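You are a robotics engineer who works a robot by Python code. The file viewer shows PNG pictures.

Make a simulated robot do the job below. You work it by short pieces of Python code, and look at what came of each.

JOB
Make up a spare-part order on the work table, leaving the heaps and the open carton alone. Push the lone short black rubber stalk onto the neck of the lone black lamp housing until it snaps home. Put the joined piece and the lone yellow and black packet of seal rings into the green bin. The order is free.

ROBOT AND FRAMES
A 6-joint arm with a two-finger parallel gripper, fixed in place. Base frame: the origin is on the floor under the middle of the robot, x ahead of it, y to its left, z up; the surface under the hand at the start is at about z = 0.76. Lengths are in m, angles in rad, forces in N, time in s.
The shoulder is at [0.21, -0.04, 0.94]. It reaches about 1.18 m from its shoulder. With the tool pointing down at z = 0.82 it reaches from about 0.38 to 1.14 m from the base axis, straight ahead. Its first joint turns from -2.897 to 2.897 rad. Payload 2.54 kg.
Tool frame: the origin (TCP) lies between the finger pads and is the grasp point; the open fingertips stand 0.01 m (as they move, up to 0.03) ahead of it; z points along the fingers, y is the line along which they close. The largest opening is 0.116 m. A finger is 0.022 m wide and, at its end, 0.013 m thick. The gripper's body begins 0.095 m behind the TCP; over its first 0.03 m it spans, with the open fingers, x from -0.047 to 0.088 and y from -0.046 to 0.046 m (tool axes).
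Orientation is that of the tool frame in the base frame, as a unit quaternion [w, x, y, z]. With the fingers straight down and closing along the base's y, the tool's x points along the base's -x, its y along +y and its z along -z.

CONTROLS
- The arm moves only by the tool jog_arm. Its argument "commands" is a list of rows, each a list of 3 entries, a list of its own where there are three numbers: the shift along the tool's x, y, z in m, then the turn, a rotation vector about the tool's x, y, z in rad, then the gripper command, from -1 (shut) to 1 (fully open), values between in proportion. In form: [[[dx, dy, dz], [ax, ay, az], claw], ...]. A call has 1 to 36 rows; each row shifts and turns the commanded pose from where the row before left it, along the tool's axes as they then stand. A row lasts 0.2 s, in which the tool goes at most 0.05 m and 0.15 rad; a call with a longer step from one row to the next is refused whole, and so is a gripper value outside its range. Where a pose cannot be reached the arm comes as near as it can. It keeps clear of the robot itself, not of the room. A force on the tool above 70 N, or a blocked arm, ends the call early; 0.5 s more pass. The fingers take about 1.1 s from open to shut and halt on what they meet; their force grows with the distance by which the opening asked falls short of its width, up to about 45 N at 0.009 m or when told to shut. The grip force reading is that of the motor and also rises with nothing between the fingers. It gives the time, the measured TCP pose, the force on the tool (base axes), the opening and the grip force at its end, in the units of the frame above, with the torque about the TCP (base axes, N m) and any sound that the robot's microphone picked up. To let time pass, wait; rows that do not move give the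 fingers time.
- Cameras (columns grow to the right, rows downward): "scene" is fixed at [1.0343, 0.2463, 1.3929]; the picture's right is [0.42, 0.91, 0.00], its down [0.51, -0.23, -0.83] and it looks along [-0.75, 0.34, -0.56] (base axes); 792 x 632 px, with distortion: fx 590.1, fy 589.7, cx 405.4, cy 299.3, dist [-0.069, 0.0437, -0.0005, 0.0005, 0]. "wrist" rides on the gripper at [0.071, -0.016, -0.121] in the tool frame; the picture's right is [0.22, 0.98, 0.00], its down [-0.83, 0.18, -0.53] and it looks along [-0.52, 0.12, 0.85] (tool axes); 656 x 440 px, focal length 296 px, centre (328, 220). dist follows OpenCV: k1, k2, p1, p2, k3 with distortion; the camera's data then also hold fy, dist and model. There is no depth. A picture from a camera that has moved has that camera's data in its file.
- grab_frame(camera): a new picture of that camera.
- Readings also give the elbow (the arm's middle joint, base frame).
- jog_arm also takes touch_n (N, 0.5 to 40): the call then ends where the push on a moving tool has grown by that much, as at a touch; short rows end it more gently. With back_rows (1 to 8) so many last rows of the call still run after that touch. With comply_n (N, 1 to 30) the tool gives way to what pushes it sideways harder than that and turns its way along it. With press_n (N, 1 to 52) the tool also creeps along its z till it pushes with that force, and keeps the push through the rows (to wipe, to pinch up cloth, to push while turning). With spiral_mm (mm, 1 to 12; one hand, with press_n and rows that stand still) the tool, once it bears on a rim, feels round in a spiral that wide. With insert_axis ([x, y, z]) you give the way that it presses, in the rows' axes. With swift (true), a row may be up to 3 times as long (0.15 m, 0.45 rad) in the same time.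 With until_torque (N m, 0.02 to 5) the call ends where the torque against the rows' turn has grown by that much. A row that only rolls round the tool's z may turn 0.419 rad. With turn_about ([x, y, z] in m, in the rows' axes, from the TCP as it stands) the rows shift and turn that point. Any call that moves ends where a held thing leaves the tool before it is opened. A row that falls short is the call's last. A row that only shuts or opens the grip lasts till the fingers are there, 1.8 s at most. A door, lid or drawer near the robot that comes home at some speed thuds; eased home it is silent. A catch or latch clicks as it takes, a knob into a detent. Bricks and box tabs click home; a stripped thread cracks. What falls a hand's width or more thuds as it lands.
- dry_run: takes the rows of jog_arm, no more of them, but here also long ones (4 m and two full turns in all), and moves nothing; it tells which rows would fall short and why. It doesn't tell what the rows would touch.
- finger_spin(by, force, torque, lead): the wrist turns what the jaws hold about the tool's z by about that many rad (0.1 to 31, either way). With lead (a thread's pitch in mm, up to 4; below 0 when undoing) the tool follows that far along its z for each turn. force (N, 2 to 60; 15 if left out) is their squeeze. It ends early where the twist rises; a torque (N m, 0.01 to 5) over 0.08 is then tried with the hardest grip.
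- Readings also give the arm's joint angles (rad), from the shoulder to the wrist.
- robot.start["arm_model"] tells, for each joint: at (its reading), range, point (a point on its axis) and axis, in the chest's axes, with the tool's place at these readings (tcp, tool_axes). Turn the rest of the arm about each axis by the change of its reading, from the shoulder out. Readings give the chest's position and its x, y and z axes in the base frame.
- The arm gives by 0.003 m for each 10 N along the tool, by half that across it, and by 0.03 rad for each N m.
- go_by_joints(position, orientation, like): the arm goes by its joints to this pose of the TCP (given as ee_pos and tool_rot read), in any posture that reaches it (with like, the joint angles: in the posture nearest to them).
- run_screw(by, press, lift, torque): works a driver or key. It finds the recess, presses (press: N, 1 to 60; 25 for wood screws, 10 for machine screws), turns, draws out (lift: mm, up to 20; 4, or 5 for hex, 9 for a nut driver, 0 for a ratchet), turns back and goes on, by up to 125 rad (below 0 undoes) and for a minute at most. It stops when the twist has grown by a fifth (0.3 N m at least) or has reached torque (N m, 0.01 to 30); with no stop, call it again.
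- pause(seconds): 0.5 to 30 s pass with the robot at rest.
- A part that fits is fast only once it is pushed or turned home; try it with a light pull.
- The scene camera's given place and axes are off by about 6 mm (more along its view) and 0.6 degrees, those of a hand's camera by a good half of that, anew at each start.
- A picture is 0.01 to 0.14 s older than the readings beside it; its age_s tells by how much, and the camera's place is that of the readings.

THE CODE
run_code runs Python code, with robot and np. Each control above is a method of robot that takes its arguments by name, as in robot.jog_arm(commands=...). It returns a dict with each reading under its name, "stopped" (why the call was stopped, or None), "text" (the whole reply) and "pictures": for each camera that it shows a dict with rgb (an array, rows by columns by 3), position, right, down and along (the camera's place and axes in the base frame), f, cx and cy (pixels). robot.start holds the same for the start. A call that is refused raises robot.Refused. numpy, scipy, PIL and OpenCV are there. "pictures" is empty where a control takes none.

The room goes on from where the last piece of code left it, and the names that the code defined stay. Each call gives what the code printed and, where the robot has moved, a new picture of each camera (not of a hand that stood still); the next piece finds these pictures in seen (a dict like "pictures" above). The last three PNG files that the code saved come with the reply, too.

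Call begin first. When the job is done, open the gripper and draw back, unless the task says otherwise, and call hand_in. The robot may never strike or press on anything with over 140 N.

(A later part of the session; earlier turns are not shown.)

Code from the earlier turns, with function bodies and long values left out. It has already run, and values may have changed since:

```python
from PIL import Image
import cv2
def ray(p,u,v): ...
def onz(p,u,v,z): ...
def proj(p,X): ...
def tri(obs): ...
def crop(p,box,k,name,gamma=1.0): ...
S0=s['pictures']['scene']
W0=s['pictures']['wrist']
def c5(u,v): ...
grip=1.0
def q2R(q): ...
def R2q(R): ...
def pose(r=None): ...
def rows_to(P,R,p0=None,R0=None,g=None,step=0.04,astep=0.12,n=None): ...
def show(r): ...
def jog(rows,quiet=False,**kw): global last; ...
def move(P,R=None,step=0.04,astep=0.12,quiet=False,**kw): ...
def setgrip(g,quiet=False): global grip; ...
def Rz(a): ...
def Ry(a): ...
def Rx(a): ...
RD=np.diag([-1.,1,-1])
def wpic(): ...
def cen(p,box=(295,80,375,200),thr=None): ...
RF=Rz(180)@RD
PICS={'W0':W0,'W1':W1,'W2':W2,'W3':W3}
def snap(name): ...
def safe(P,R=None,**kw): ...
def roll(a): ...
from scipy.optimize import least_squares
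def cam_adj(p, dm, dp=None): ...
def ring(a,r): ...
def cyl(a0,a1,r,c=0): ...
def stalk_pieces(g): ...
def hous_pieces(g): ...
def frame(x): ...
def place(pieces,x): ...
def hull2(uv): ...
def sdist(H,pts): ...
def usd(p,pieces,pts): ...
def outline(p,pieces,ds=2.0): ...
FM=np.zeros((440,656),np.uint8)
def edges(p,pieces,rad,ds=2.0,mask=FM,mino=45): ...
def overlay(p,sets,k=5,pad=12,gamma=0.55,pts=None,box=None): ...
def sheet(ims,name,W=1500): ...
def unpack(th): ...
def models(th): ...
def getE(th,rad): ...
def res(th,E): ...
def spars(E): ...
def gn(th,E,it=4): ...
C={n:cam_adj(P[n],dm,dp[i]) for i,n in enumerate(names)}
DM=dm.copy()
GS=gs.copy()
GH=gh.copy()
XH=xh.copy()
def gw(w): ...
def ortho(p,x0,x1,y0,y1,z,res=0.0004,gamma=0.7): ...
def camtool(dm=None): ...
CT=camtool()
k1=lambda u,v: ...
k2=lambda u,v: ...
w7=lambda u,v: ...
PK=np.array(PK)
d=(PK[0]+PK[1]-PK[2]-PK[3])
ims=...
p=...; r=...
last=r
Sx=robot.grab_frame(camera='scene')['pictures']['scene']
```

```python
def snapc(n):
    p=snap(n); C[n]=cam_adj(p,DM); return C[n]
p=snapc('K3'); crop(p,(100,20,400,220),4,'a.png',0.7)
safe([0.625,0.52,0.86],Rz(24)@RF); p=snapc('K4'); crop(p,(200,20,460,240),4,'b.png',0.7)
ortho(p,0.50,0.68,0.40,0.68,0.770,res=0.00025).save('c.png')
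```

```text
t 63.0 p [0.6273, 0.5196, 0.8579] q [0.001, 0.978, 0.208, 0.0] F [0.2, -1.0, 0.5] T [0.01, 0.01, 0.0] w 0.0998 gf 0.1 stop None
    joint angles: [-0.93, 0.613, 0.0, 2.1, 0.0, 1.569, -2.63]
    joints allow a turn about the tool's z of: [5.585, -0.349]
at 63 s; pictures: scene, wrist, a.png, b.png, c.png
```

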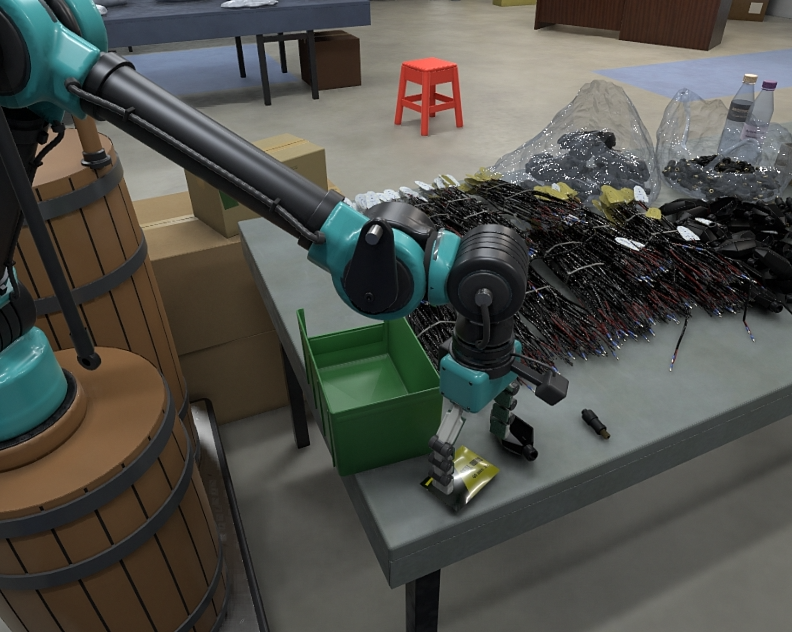

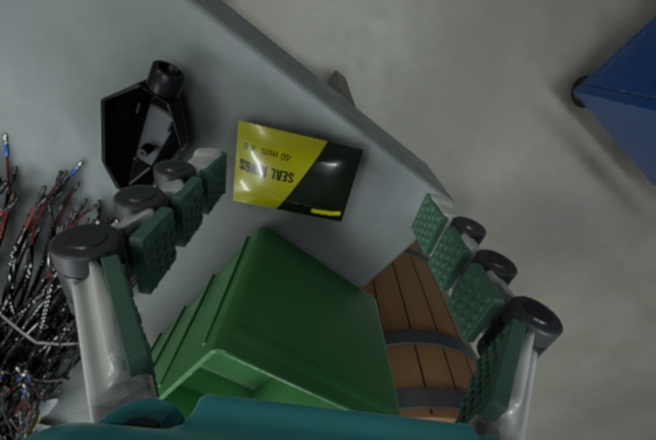

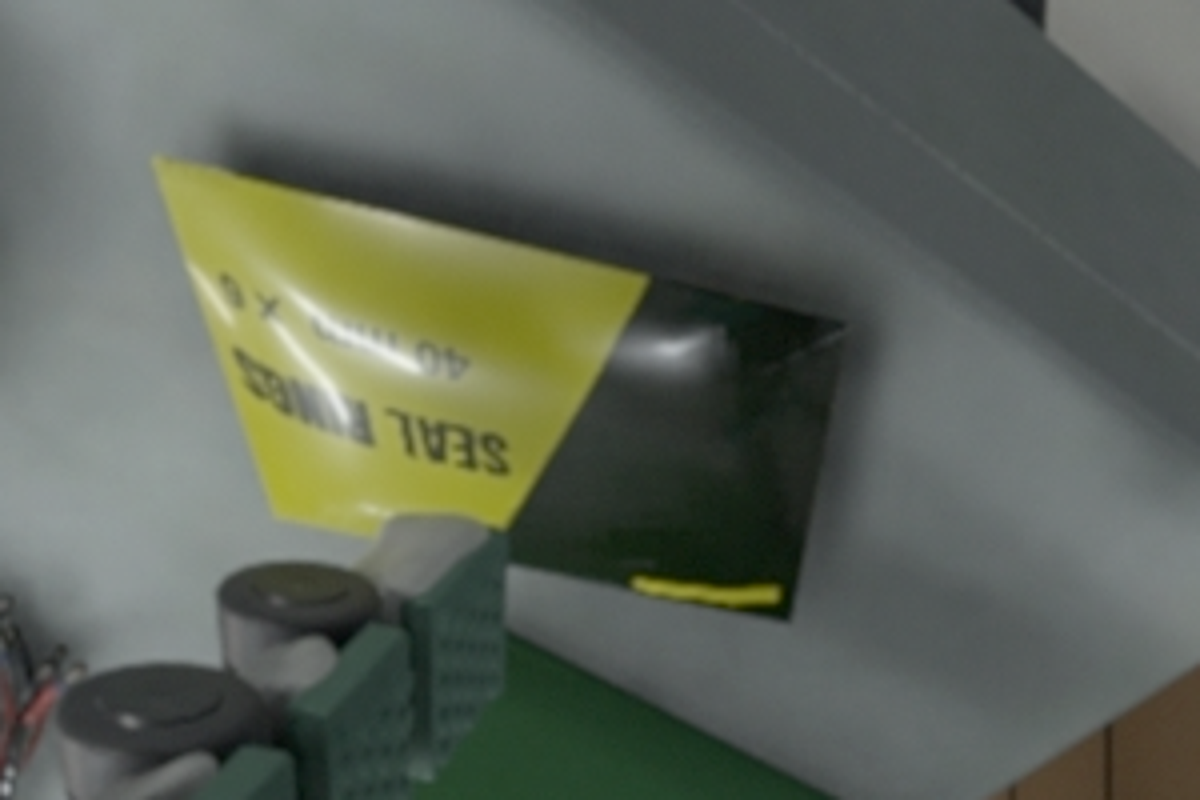

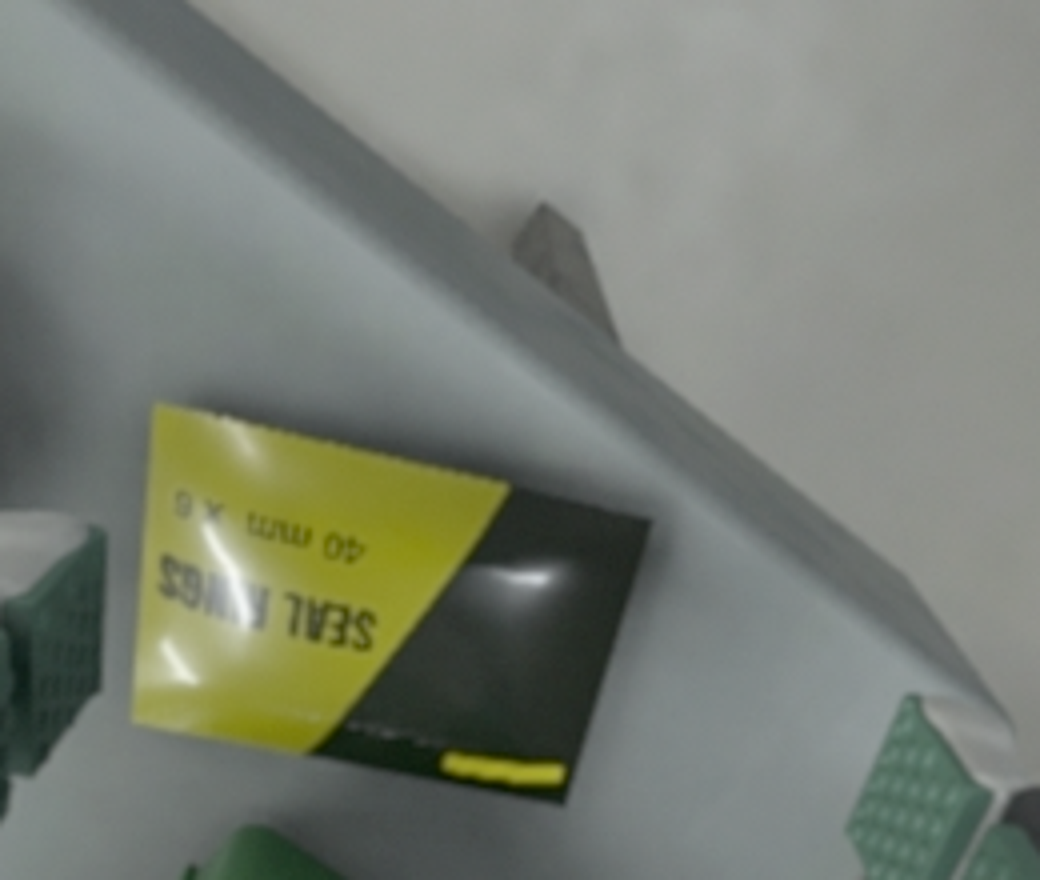

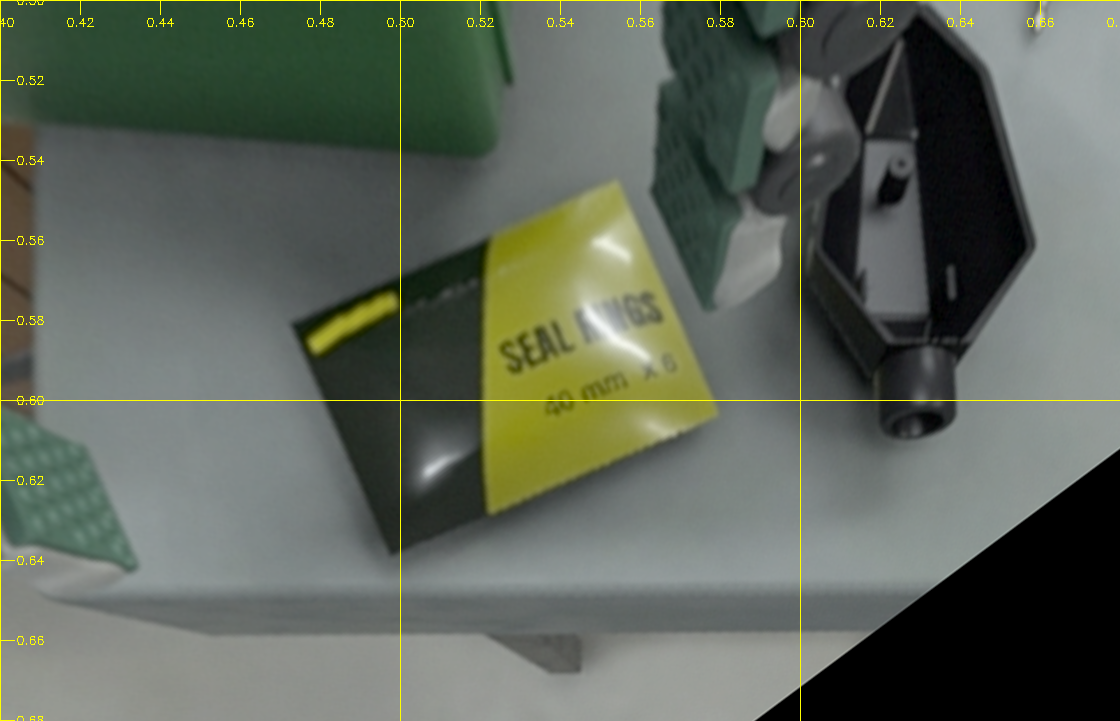

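```python
k3=lambda u,v:(C['K3'],100+(u+.5)/4-.5,20+(v+.5)/4-.5); k4=lambda u,v:(C['K4'],200+(u+.5)/4-.5,20+(v+.5)/4-.5)
PK=[]
for obs in ([k3(154,156),k4(155,403)],[k3(851,325),k4(653,521)],[k3(790,620),k4(565,805)],[k3(274,514),k4(133,722)]):
    X,e=tri(obs); PK.append(X); print(X,np.round(e,4))
PK=np.array(PK); print(PK.mean(0),np.linalg.norm(PK-np.roll(PK,-1,0),axis=1)); d=(PK[0]+PK[1]-PK[2]-PK[3]); print(np.degrees(np.arctan2(d[1],d[0])))
print('text',tri([k3(492,452),k4(362,630)]))
print('bin rim corner',tri([(C['K4'],214,348),(C['K3'],143,338)]), tri([(C['K4'],214,348),(C['W1'],133,47)]))
# finger shape at this opening, in the tool frame (near-side hinge caps, x~0.014)
for n,uvs in (('w100',[(175,168),(139,196),(83,238),(468,228),(497,264),(538,315)]),('w18',[(281,176),(271,202),(256,240),(378,196),(387,223),(401,265)])):
    for u,v in uvs:
        o,d=ray(CT,u,v); print(n,o+d*(0.013-o[0])/d[0])
for u,v in ((226,152),(428,194)):
    o,d=ray(CT,u,v); print('tip w100',o+d*(0.0095-o[0])/d[0])
for u,v in ((203,154),(447,205)):
    o,d=ray(CT,u,v); print('tip w116',o+d*(0.0095-o[0])/d[0])
```

```text
[0.6032 0.5798 0.7687] [0.0002 0.0002]
[0.638  0.4963 0.7663] [0.0001 0.0001]
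[0.5799 0.4717 0.7673] [0.0003 0.0003]
[0.5442 0.5543 0.7684] [0.0004 0.0004]
[0.5913 0.5255 0.7677] [0.0905 0.0631 0.09   0.0643]
23.186251478164124
text (array([0.5921, 0.5293, 0.7764]), [np.float64(0.0003041861915778515), np.float64(0.00030418619157777417)])
bin rim corner (array([0.5366, 0.5245, 0.8857]), [np.float64(0.0013650729289276095), np.float64(0.0013650729289276168)]) (array([0.5401, 0.5262, 0.8878]), [np.float64(0.000518298837207818), np.float64(0.0005182988372078373)])
w100 [ 0.013  -0.0596 -0.0179]
w100 [ 0.013  -0.0606 -0.0407]
w100 [ 0.013 -0.062 -0.063]
w100 [ 0.013   0.0579 -0.019 ]
w100 [ 0.013   0.0593 -0.0413]
w100 [ 0.013   0.0606 -0.0633]
w18 [ 0.013  -0.0217 -0.0062]
w18 [ 0.013  -0.0222 -0.029 ]
w18 [ 0.013  -0.0228 -0.0519]
w18 [ 0.013   0.0208 -0.0062]
w18 [ 0.013   0.0211 -0.0278]
w18 [ 0.013   0.0214 -0.0515]
tip w100 [ 0.0095 -0.0504  0.0151]
tip w100 [0.0095 0.0524 0.016 ]
tip w116 [ 0.0095 -0.0584  0.0074]
tip w116 [0.0095 0.0598 0.0073]
at 63 s; pictures: none, as the robot has not moved
```

```python
HP=hous_pieces(GH); SP=stalk_pieces(GS)
def fitpose(cams,pieces,x0,sig,mask=FM,rads=(6,4,2,2),mino=32,verbose=True,filt=None):
    x=np.array(x0,float); x0=x.copy(); sig=np.array(sig,float)
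    for rad in rads:
        Es=[edges(q,place(pieces,x),rad,ds=1.5,mask=mask,mino=mino) for q in cams]
        if filt: Es=[e[filt(e)] for e in Es]
        fs=max(0.5,rad/3)
        def f(x):
            m=place(pieces,x); d=np.concatenate([usd(q,m,e) for q,e in zip(cams,Es) if len(e)])
            return np.r_[np.sign(d)*np.sqrt(2*np.log1p((d/fs)**2/2))*fs/0.7,(x-x0)/sig]
        o=least_squares(lambda z:f(x+z),np.zeros(len(x)),diff_step=None,x_scale=1.0,max_nfev=15); x=x+o.x
    sd=np.sqrt(np.diag(np.linalg.inv(o.jac.T@o.jac)))
    if verbose: print('fit',np.round(x,2),'sd',np.round(sd,2),'n',sum(map(len,Es)),'rms %.2f'%(0.7*np.sqrt(np.mean(o.fun**2))))
    return x,Es
def fmask(w):
    # mask of the fingers for an opening w
    m=np.zeros((440,656),np.uint8); zt=np.interp(w,[0,0.018,0.05,0.075,0.1,0.116],[.028,.028,.026,.022,.016,.008])
    for s_ in (1,-1):
        for (xh_,y0,y1,z0,z1) in ((0.0115,0,0.014,zt-0.03,zt+0.0005),(0.015,0.003,0.021,zt-0.088,zt-0.025),(0.012,0,0.014,zt-0.08,zt-0.02)):
            V=np.array([[a,s_*(w/2+b)+0.0005,c] for a in (-xh_,xh_) for b in (y0,y1) for c in (z0,z1)])
            cv2.fillConvexPoly(m,np.round(hull2(proj(CT,V))).astype(np.int32),1)
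    m[390:]=1
    return cv2.dilate(m,np.ones((3,3),np.uint8))
setgrip(gw(0.04),quiet=True)
safe([0.615,0.6265,0.835],RF); p=snapc('H1')
x,Es=fitpose([p],HP,XH,[3,3,1,3,0.5,0.5],mask=fmask(0.04))
overlay(p,[place(HP,x)],pts=Es[0],pad=40,k=4).save('a.png')
```

```text
t 65.6 p [0.617, 0.6241, 0.8363] q [0.001, 1.0, 0.001, 0.001] F [0.6, -0.1, 0.1] T [0.01, 0.0, 0.01] w 0.0394 gf 0.0 stop None
    joint angles: [-1.021, 0.799, 0.0, 2.005, -0.002, 1.569, -2.121]
    joints allow a turn about the tool's z of: [5.061, -0.873]
fit [612.24 625.23 782.95 180.62   8.78  -0.15] sd [0.22 0.12 0.55 0.12 0.25 0.46] n 156 rms 0.47
at 66 s; pictures: scene, wrist, a.png
```

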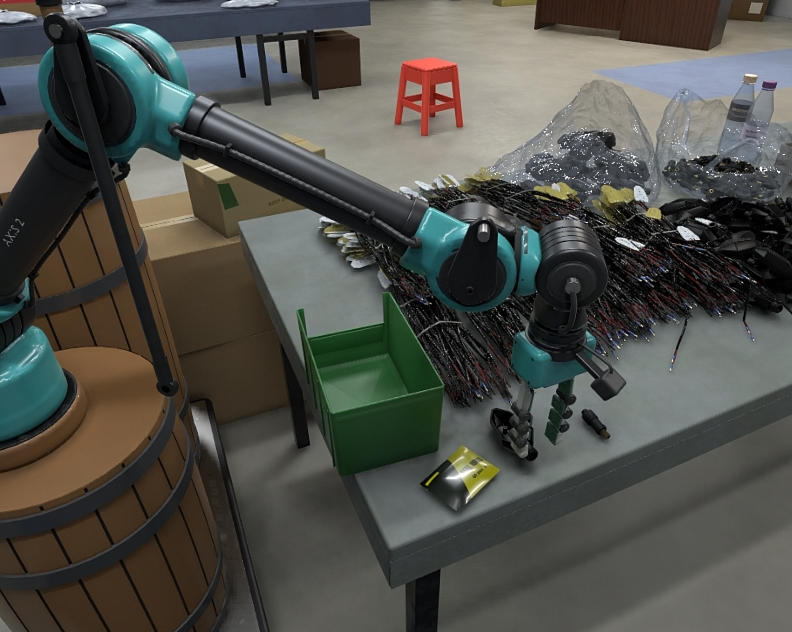

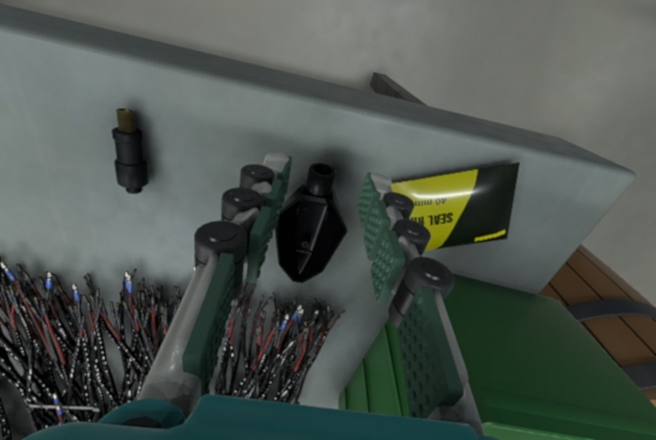

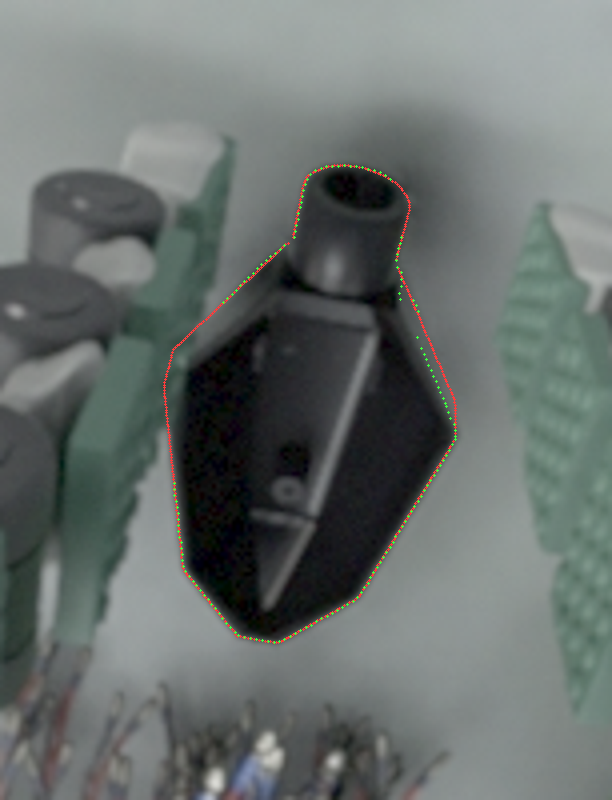

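```python
def fine(P,R,tol=0.0012,n=3,**kw):
    for i in range(n):
        r=move(P,R,step=0.02,astep=0.06,quiet=True,**kw)
        if r['stopped']: break
        if np.linalg.norm(pose()[0]-P)<tol: break
    show(r); return r
def ramp(w0,w1,n=6,quiet=False):
    global grip
    rows=[[[0,0,0],[0,0,0],max(-1,gw(w))] for w in np.linspace(w0,w1,n+1)[1:]]; grip=rows[-1][2]
    return jog(rows+[rows[-1]]*3,quiet=quiet)
fine(np.array([0.614,0.626,0.812]),RF)
fine(np.array([0.614,0.626,0.801]),RF,touch_n=4)
ramp(0.04,0.012); p=snapc('H2'); crop(p,(240,120,420,320),5,'a.png',0.55)
```

```text
t 67.0 p [0.6134, 0.6261, 0.8112] q [0.001, 1.0, 0.002, 0.0] F [0.1, 1.4, 0.1] T [0.0, 0.01, -0.01] w 0.0394 gf 0.1 stop None
    joint angles: [-1.026, 0.824, 0.0, 2.054, -0.002, 1.567, -2.119]
    joints allow a turn about the tool's z of: [5.061, -0.873]
t 67.8 p [0.6149, 0.6267, 0.801] q [0.0, 1.0, -0.002, 0.001] F [0.4, -0.3, 0.1] T [-0.01, 0.01, 0.01] w 0.0394 gf 0.1 stop None
    joint angles: [-1.026, 0.838, 0.0, 2.072, -0.002, 1.569, -2.108]
    joints allow a turn about the tool's z of: [5.061, -0.873]
t 70.8 p [0.6131, 0.6269, 0.8014] q [-0.001, 1.0, -0.002, 0.001] F [0.9, -0.2, 0.6] T [0.0, 0.01, 0.01] w 0.0183 gf 23.3 stop None
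    mean force: [0.06, 0.18, 0.19]
    joint angles: [-1.026, 0.836, 0.0, 2.072, 0.0, 1.566, -2.11]
    joints allow a turn about the tool's z of: [5.061, -0.873]
at 71 s; pictures: scene, wrist, a.png
```

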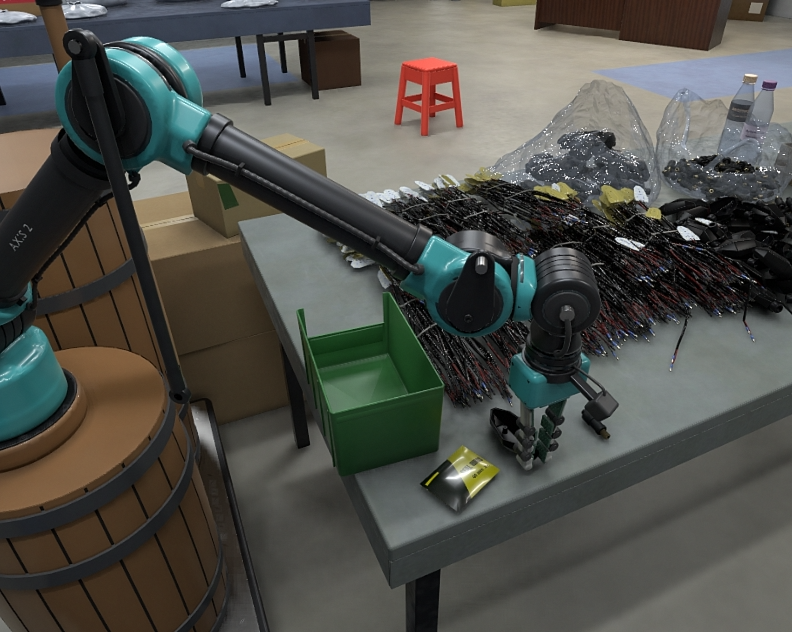

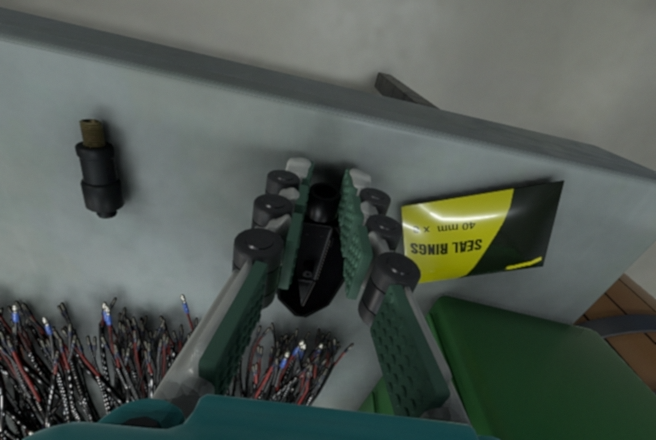

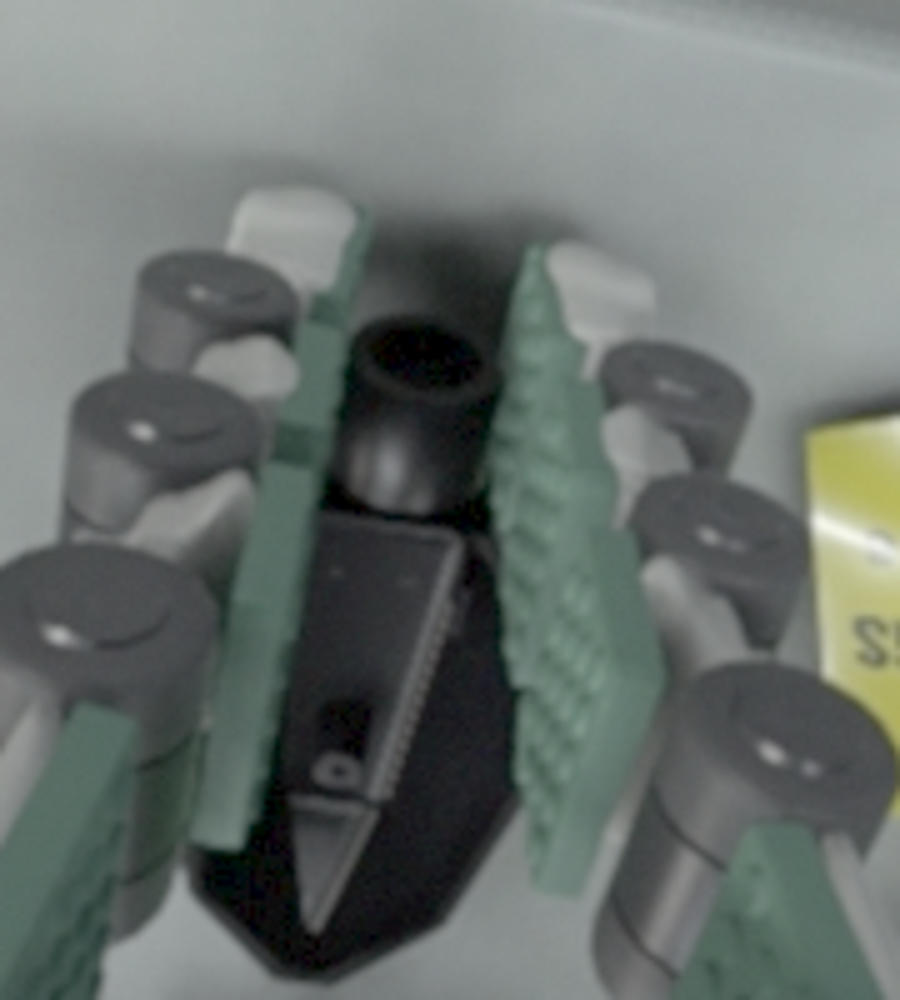

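```python
move([0.614,0.627,0.808],RF,step=0.004,quiet=True); pa=snapc('H3')
R25=Rz(-25)@RF
move([0.627,0.645,0.808],R25,step=0.004,astep=0.05); pb=snapc('H4')
r=jog([[[0,0,0.001],[0,0,0],grip]]*7,touch_n=2)
ramp(0.012,0.035)
move(pose()[0]+[0,0,0.04],R25,step=0.01); p=snapc('H5')
x,Es=fitpose([p],HP,[625.5,645.5,783.7,155,8.5,-0.3],[5,5,1,5,0.5,0.5],mask=fmask(0.035)); XH1=x
sheet([overlay(p,[place(HP,x)],pts=Es[0],pad=40,k=4),Image.fromarray(pa['rgb']).crop((240,120,420,340)).resize((720,880))],'a.png')
```

```text
t 73.6 p [0.6278, 0.6462, 0.8085] q [0.002, 0.977, -0.214, -0.002] F [-0.9, -0.4, -0.5] T [-0.04, -0.06, -0.02] w 0.0183 gf 23.1 stop None
    joint angles: [-1.025, 0.881, 0.0, 2.009, 0.002, 1.573, -1.686]
    joints allow a turn about the tool's z of: [4.538, -1.222]
t 75.8 p [0.6277, 0.6441, 0.8013] q [0.002, 0.977, -0.213, -0.002] F [0.4, -0.2, 0.1] T [-0.03, 0.02, 0.01] w 0.0183 gf 23.7 stop stopped in row 7: the force on the tool changed by as much as was asked; the commanded pose now lies on the row's line, as far along as the tool got
    joint angles: [-1.023, 0.888, 0.0, 2.025, 0.002, 1.573, -1.689]
    joints allow a turn about the tool's z of: [4.538, -1.222]
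    stopped in row 7: the force on the tool changed by as much as was asked; the commanded pose now lies on the row's line, as far along as the tool got
t 78.4 p [0.6274, 0.6452, 0.8008] q [0.002, 0.976, -0.216, -0.002] F [-0.4, -0.3, 0.7] T [-0.01, 0.0, 0.02] w 0.035 gf 0.0 stop None
    mean force: [0.23, -0.05, 0.12]
    joint angles: [-1.021, 0.89, 0.0, 2.023, 0.002, 1.573, -1.684]
    joints allow a turn about the tool's z of: [4.538, -1.222]
t 79.8 p [0.6268, 0.6439, 0.8402] q [-0.002, 0.976, -0.216, -0.001] F [0.3, 0.3, 0.5] T [0.01, 0.0, 0.02] w 0.035 gf 0.1 stop None
    joint angles: [-1.021, 0.843, 0.0, 1.955, 0.003, 1.566, -1.684]
    joints allow a turn about the tool's z of: [4.538, -1.222]
fit [625.06 645.11 783.63 157.48   8.42  -0.18] sd [0.23 0.12 0.57 0.13 0.26 0.46] n 127 rms 0.24
at 80 s; pictures: scene, wrist, a.png
```

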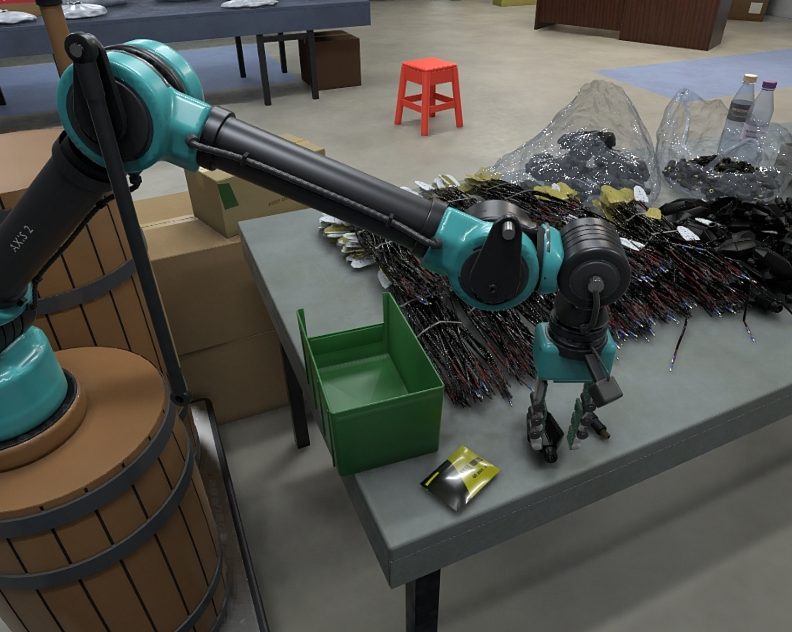

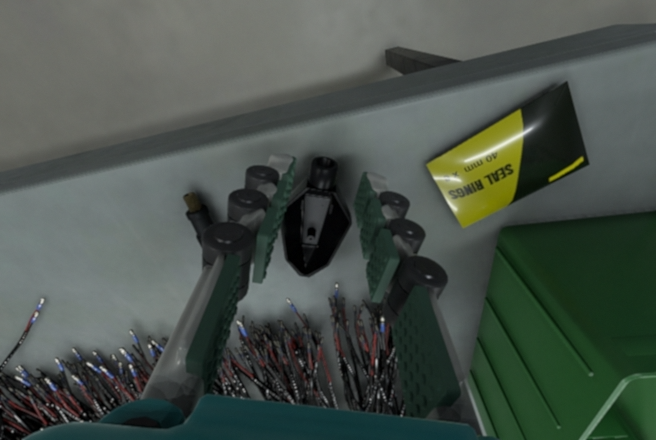

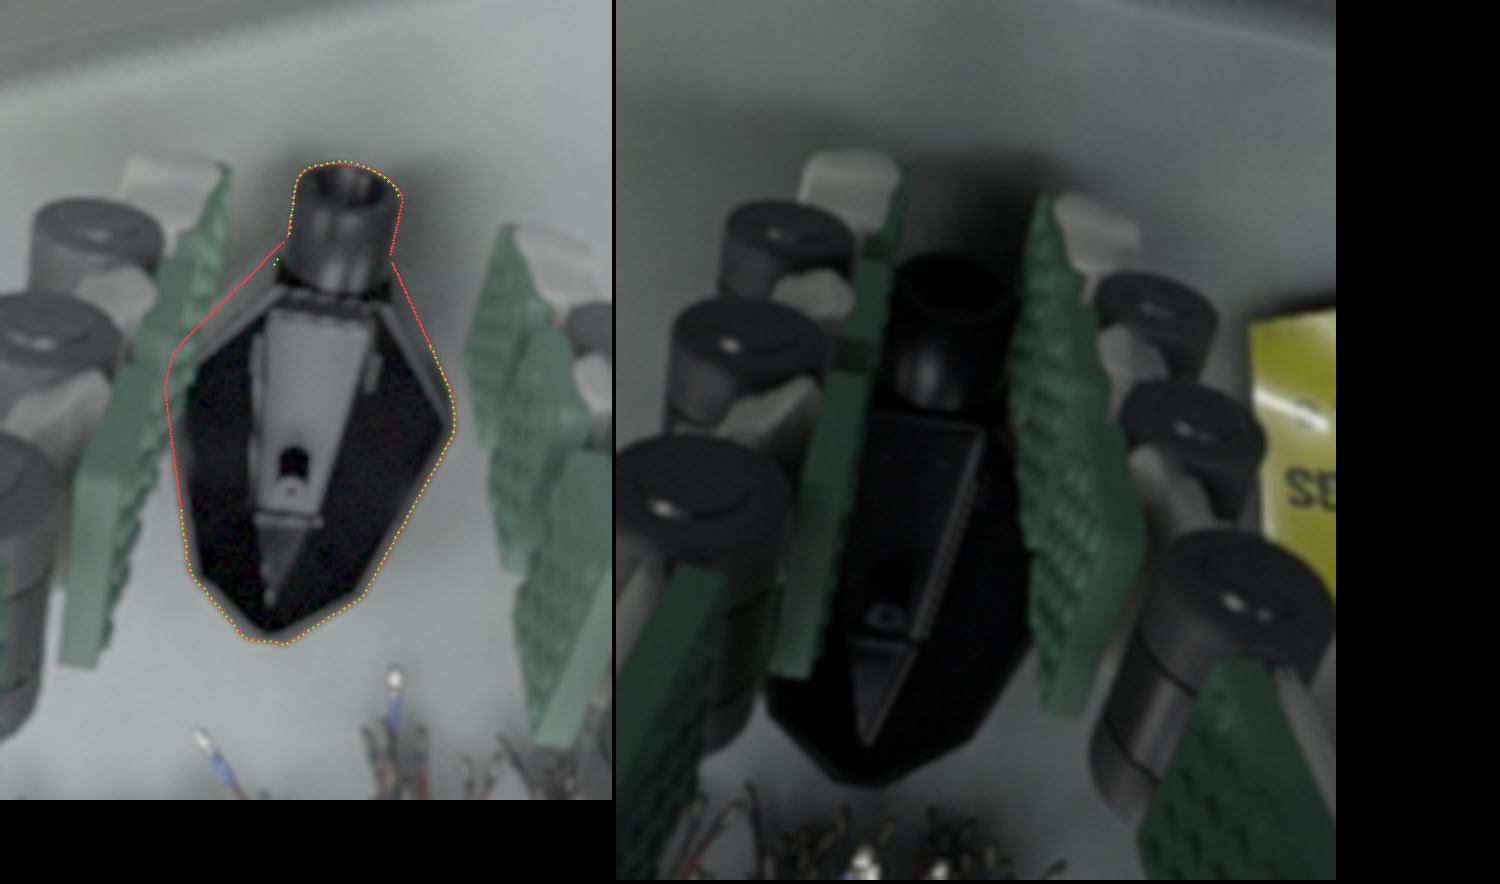

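```python
def ztip(w): return -0.0287+np.sqrt(0.057**2-(w/2-0.014)**2)
move(pose()[0]+[0,0,0.025],R25,quiet=True); setgrip(gw(0.108),quiet=True)
RK=Rz(23.2)@Ry(8)@RF
uK=np.array([np.cos(np.radians(23.2)),np.sin(np.radians(23.2)),0])
GK=np.array([0.5913,0.5255,0])+0.006*uK
safe(GK+[0,0,0.86]+0.008*uK,RK,quiet=True)
fine(GK+[0,0,0.815]+0.003*uK,RK); p=snapc('K5')
a=p['rgb'].copy()
for u,v in proj(p,PK): cv2.circle(a,(int(round(u)),int(round(v))),2,(255,0,0),-1)
Image.fromarray(a).resize((1312,880)).save('a.png')
```

```text
t 85.6 p [0.6001, 0.5294, 0.8158] q [0.013, 0.977, 0.201, -0.069] F [-1.0, -1.2, 0.3] T [0.01, -0.03, -0.02] w 0.1077 gf 0.0 stop None
    joint angles: [-0.944, 0.705, 0.0, 2.161, 0.073, 1.688, -2.599]
    joints allow a turn about the tool's z of: [5.585, -0.349]
at 86 s; pictures: scene, wrist, a.png
```

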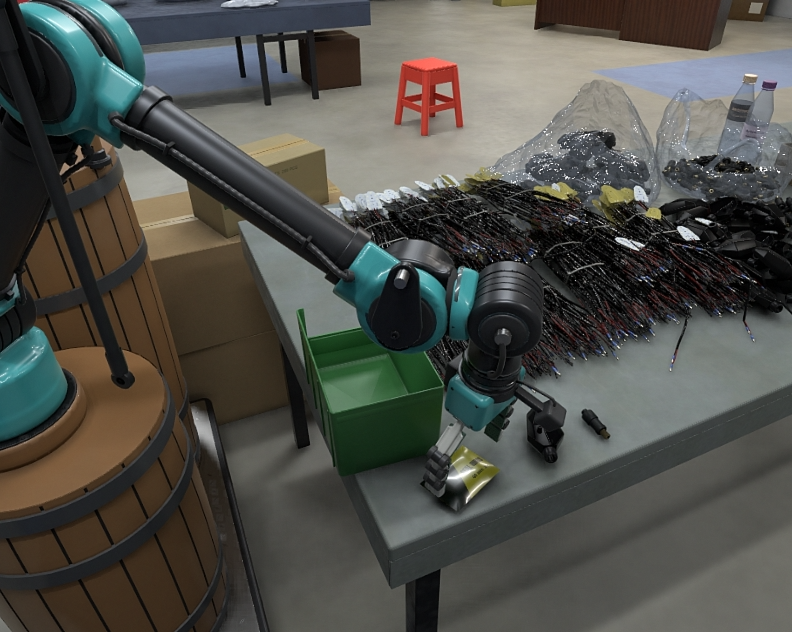

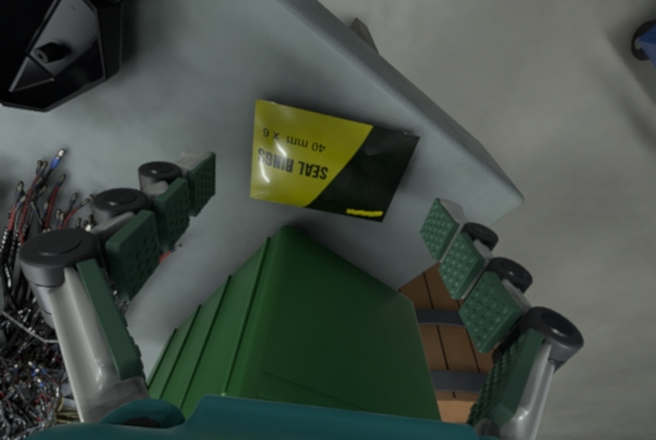

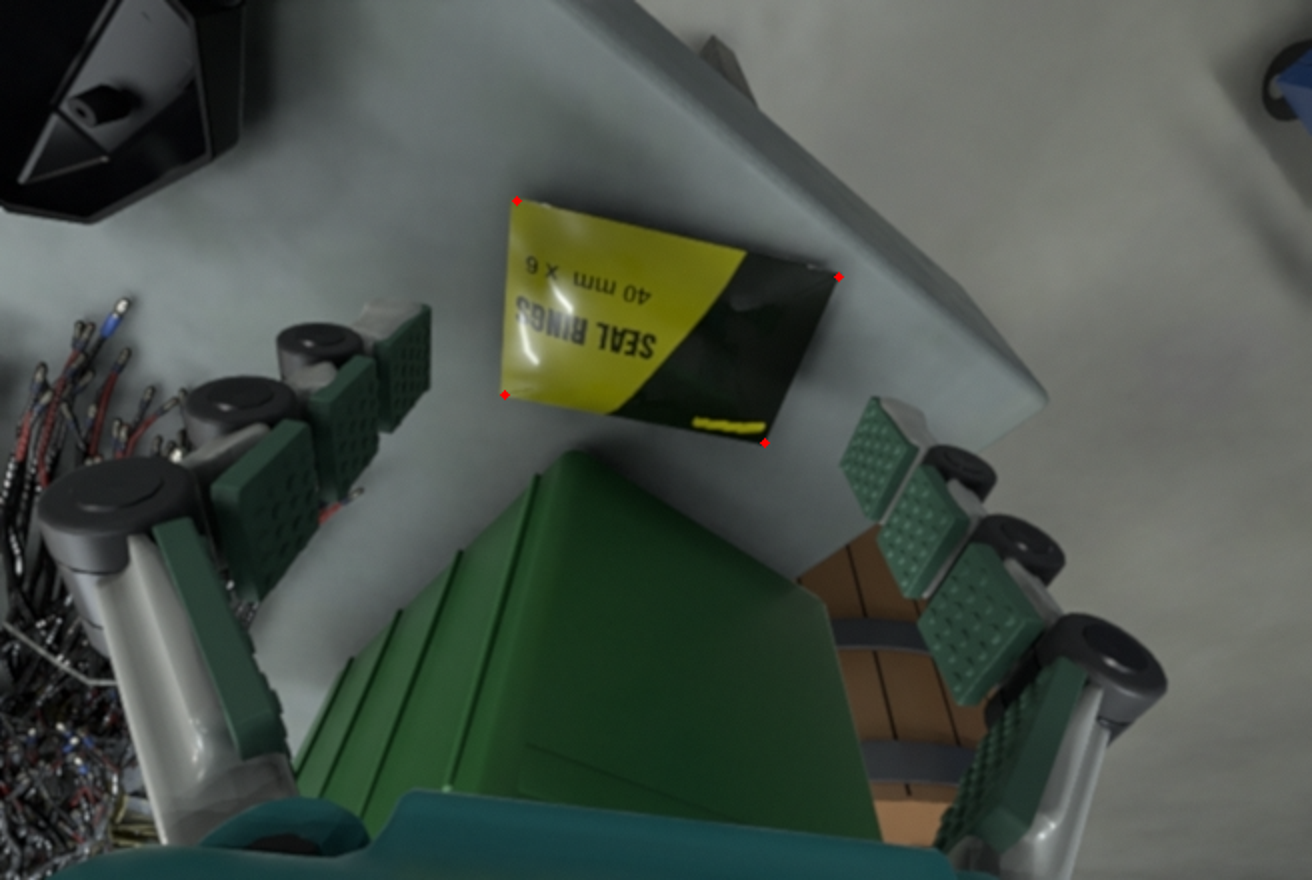

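```python
r=fine(GK+[0,0,0.7840]+0.002*uK,RK,touch_n=4,tol=0.001)
if not r['stopped']:
    ramp(0.108,0.084,n=8); p=snapc('K6')
```

```text
t 88.4 p [0.5968, 0.5265, 0.7845] q [0.013, 0.977, 0.201, -0.07] F [-1.0, 0.1, -0.4] T [-0.01, 0.0, -0.01] w 0.1077 gf 0.1 stop None
    joint angles: [-0.946, 0.742, 0.0, 2.225, 0.075, 1.689, -2.597]
    joints allow a turn about the tool's z of: [5.585, -0.349]
t 92.0 p [0.5963, 0.5264, 0.7846] q [0.011, 0.977, 0.201, -0.07] F [0.4, -0.1, 2.4] T [0.05, -0.04, -0.02] w 0.0902 gf 24.7 stop None
    mean force: [0.04, 0.02, 0.63]
    joint angles: [-0.944, 0.742, 0.0, 2.225, 0.077, 1.688, -2.597]
    joints allow a turn about the tool's z of: [5.585, -0.349]
at 92 s; pictures: scene, wrist
```

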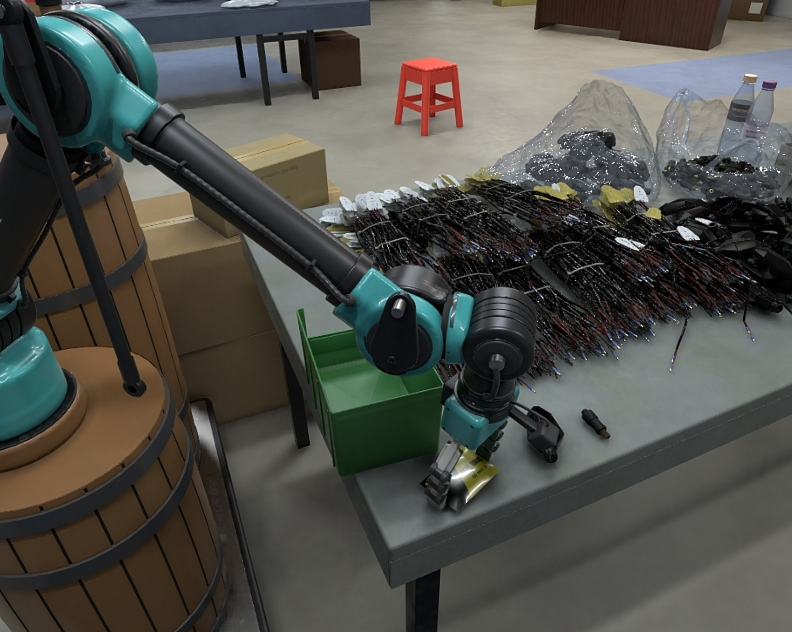

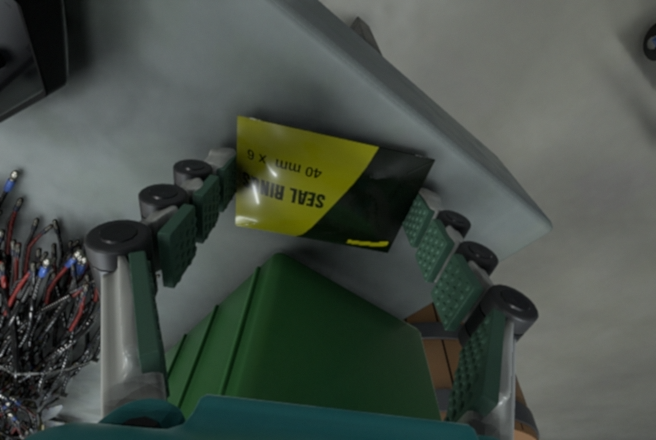

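```python
move(pose()[0]+[0.003,0.002,0.02],RK,step=0.005); p=snapc('K7')
if last['width']>0.087:
    move([0.603,0.53,0.935],RK,step=0.02)
sheet([Image.fromarray(PICS['K6']['rgb']),Image.fromarray(p['rgb'])],'a.png')
```

```text
t 93.4 p [0.6005, 0.5293, 0.8038] q [0.016, 0.978, 0.197, -0.067] F [0.2, 0.3, 0.6] T [0.01, 0.01, 0.03] w 0.0902 gf 24.4 stop None
    joint angles: [-0.946, 0.719, 0.0, 2.178, 0.07, 1.689, -2.588]
    joints allow a turn about the tool's z of: [5.585, -0.349]
t 95.3 p [0.6028, 0.5299, 0.9349] q [0.017, 0.977, 0.201, -0.067] F [-0.8, -0.9, 0.5] T [0.0, 0.01, 0.01] w 0.0902 gf 24.9 stop None
    joint angles: [-0.942, 0.586, 0.0, 1.906, 0.068, 1.691, -2.599]
    joints allow a turn about the tool's z of: [5.585, -0.349]
at 95 s; pictures: scene, wrist, a.png
```

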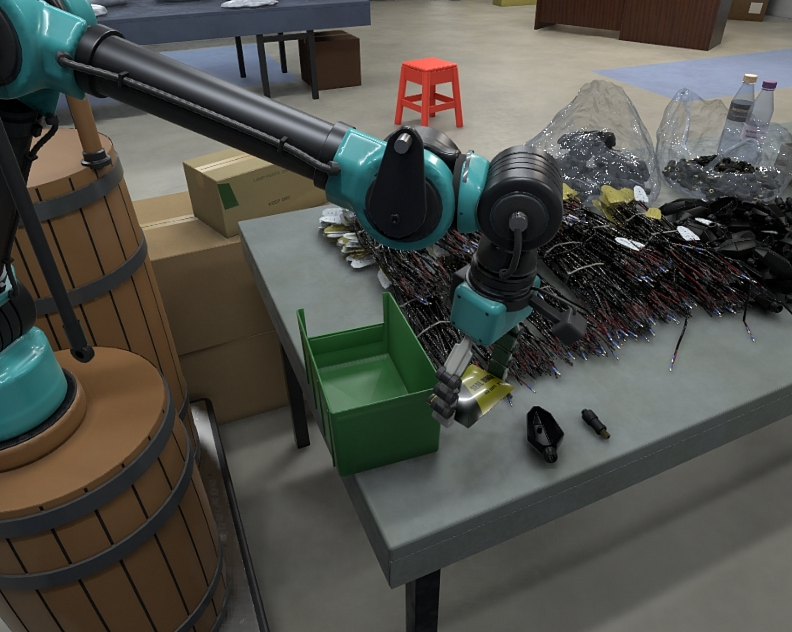

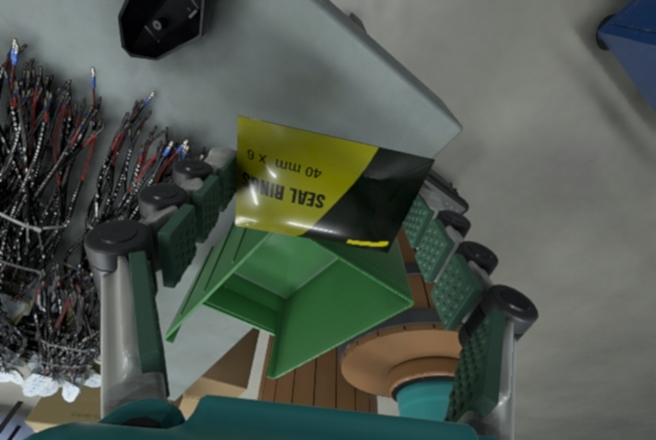

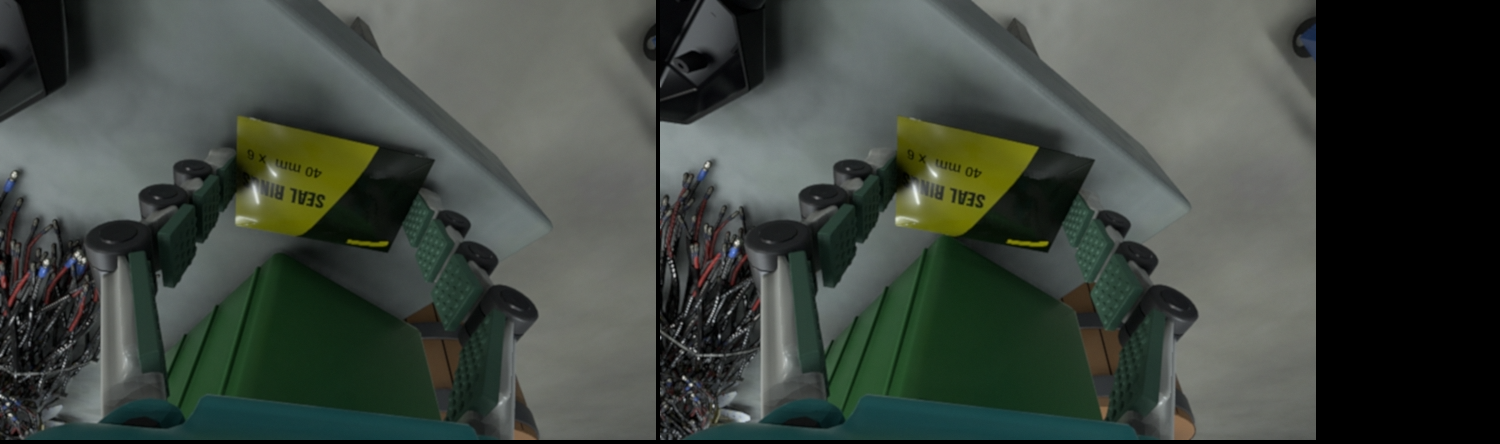

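```python
p=snapc('K8')
BB=tri([(p,414,303),(C['W0'],262,313),(S0,329,414)]); BC=tri([(p,270,377),(C['W0'],284,229),(S0,297,311)]); BD=tri([(p,168,341),(C['W0'],363,249),(S0,390,293)])
print(BB,BC,BD,sep='\n')
print('floor',[tri([(p,*a),(S0,*b)]) for a,b in (((285,297),(317,372)),)])
RB=Rz(-94.5)@RF
safe([0.58,0.52,0.95],Rz(-35)@RF,quiet=True,step=0.02)
safe([0.425,0.465,0.94],RB,step=0.02); p=snapc('K9')
```

```text
(array([0.5276, 0.3801, 0.8799]), [np.float64(0.0046784076652117345), np.float64(0.006806654053023952), np.float64(0.006084605686276889)])
(array([0.2989, 0.4019, 0.8799]), [np.float64(0.004985014889701303), np.float64(0.0003319778417026281), np.float64(0.004890620856685004)])
(array([0.3126, 0.546 , 0.8812]), [np.float64(0.007916707045797685), np.float64(0.0048781720451776135), np.float64(0.006011459973592171)])
floor [(array([0.3292, 0.414 , 0.7774]), [np.float64(0.0051069662298386075), np.float64(0.005106966229838558)])]
t 99.8 p [0.4251, 0.4655, 0.9401] q [0.0, -0.68, 0.733, 0.0] F [-0.6, -0.6, 0.7] T [-0.02, -0.01, -0.02] w 0.0902 gf 24.6 stop None
    joint angles: [-1.169, 0.225, 0.0, 2.066, 0.0, 1.569, -0.328]
    joints allow a turn about the tool's z of: [3.316, -2.618]
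at 100 s; pictures: scene, wrist
```

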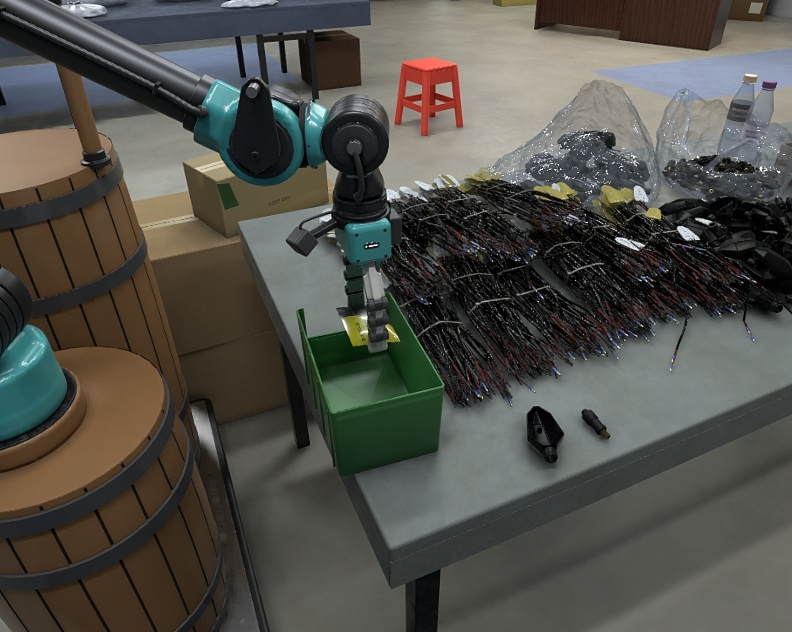

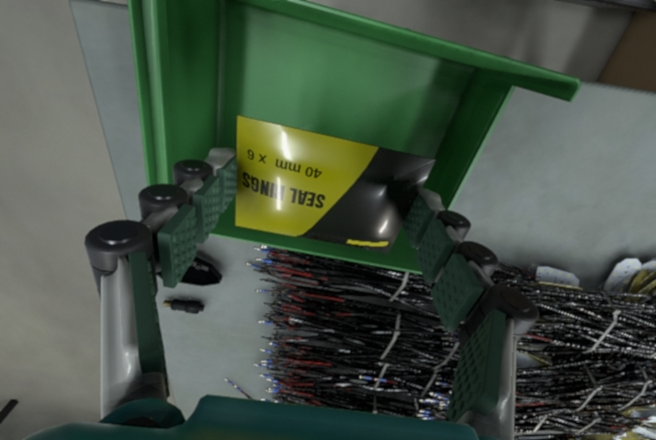

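```python
safe([0.425,0.467,0.84],RB,step=0.02,quiet=True)
r=move([0.425,0.467,0.796],RB,step=0.004,touch_n=3)
Sx=robot.grab_frame(camera='scene')['pictures']['scene']; crop(Sx,(260,280,480,490),4,'a.png',0.8)
ramp(0.088,0.103,n=4)
move([0.425,0.467,0.94],RB,step=0.02)
```

```text
t 104.1 p [0.425, 0.4668, 0.7943] q [-0.001, -0.681, 0.733, 0.0] F [0.0, -0.2, -0.7] T [0.0, 0.06, -0.02] w 0.0902 gf 24.6 stop None
    joint angles: [-1.171, 0.45, 0.0, 2.435, 0.002, 1.571, -0.328]
    joints allow a turn about the tool's z of: [3.316, -2.618]
t 106.1 p [0.4253, 0.4666, 0.7944] q [-0.004, -0.681, 0.732, -0.001] F [0.1, -0.1, -0.5] T [0.04, 0.0, -0.02] w 0.1028 gf 0.1 stop None
    mean force: [-0.11, 0.01, -0.16]
    joint angles: [-1.169, 0.452, 0.0, 2.433, 0.002, 1.576, -0.328]
    joints allow a turn about the tool's z of: [3.316, -2.618]
t 108.3 p [0.4235, 0.4652, 0.9413] q [0.002, -0.678, 0.735, 0.002] F [1.0, 0.2, -0.3] T [-0.01, -0.02, 0.01] w 0.1028 gf 0.1 stop None
    joint angles: [-1.169, 0.22, 0.0, 2.065, 0.002, 1.562, -0.319]
    joints allow a turn about the tool's z of: [3.316, -2.618]
at 108 s; pictures: scene, wrist, a.png
```

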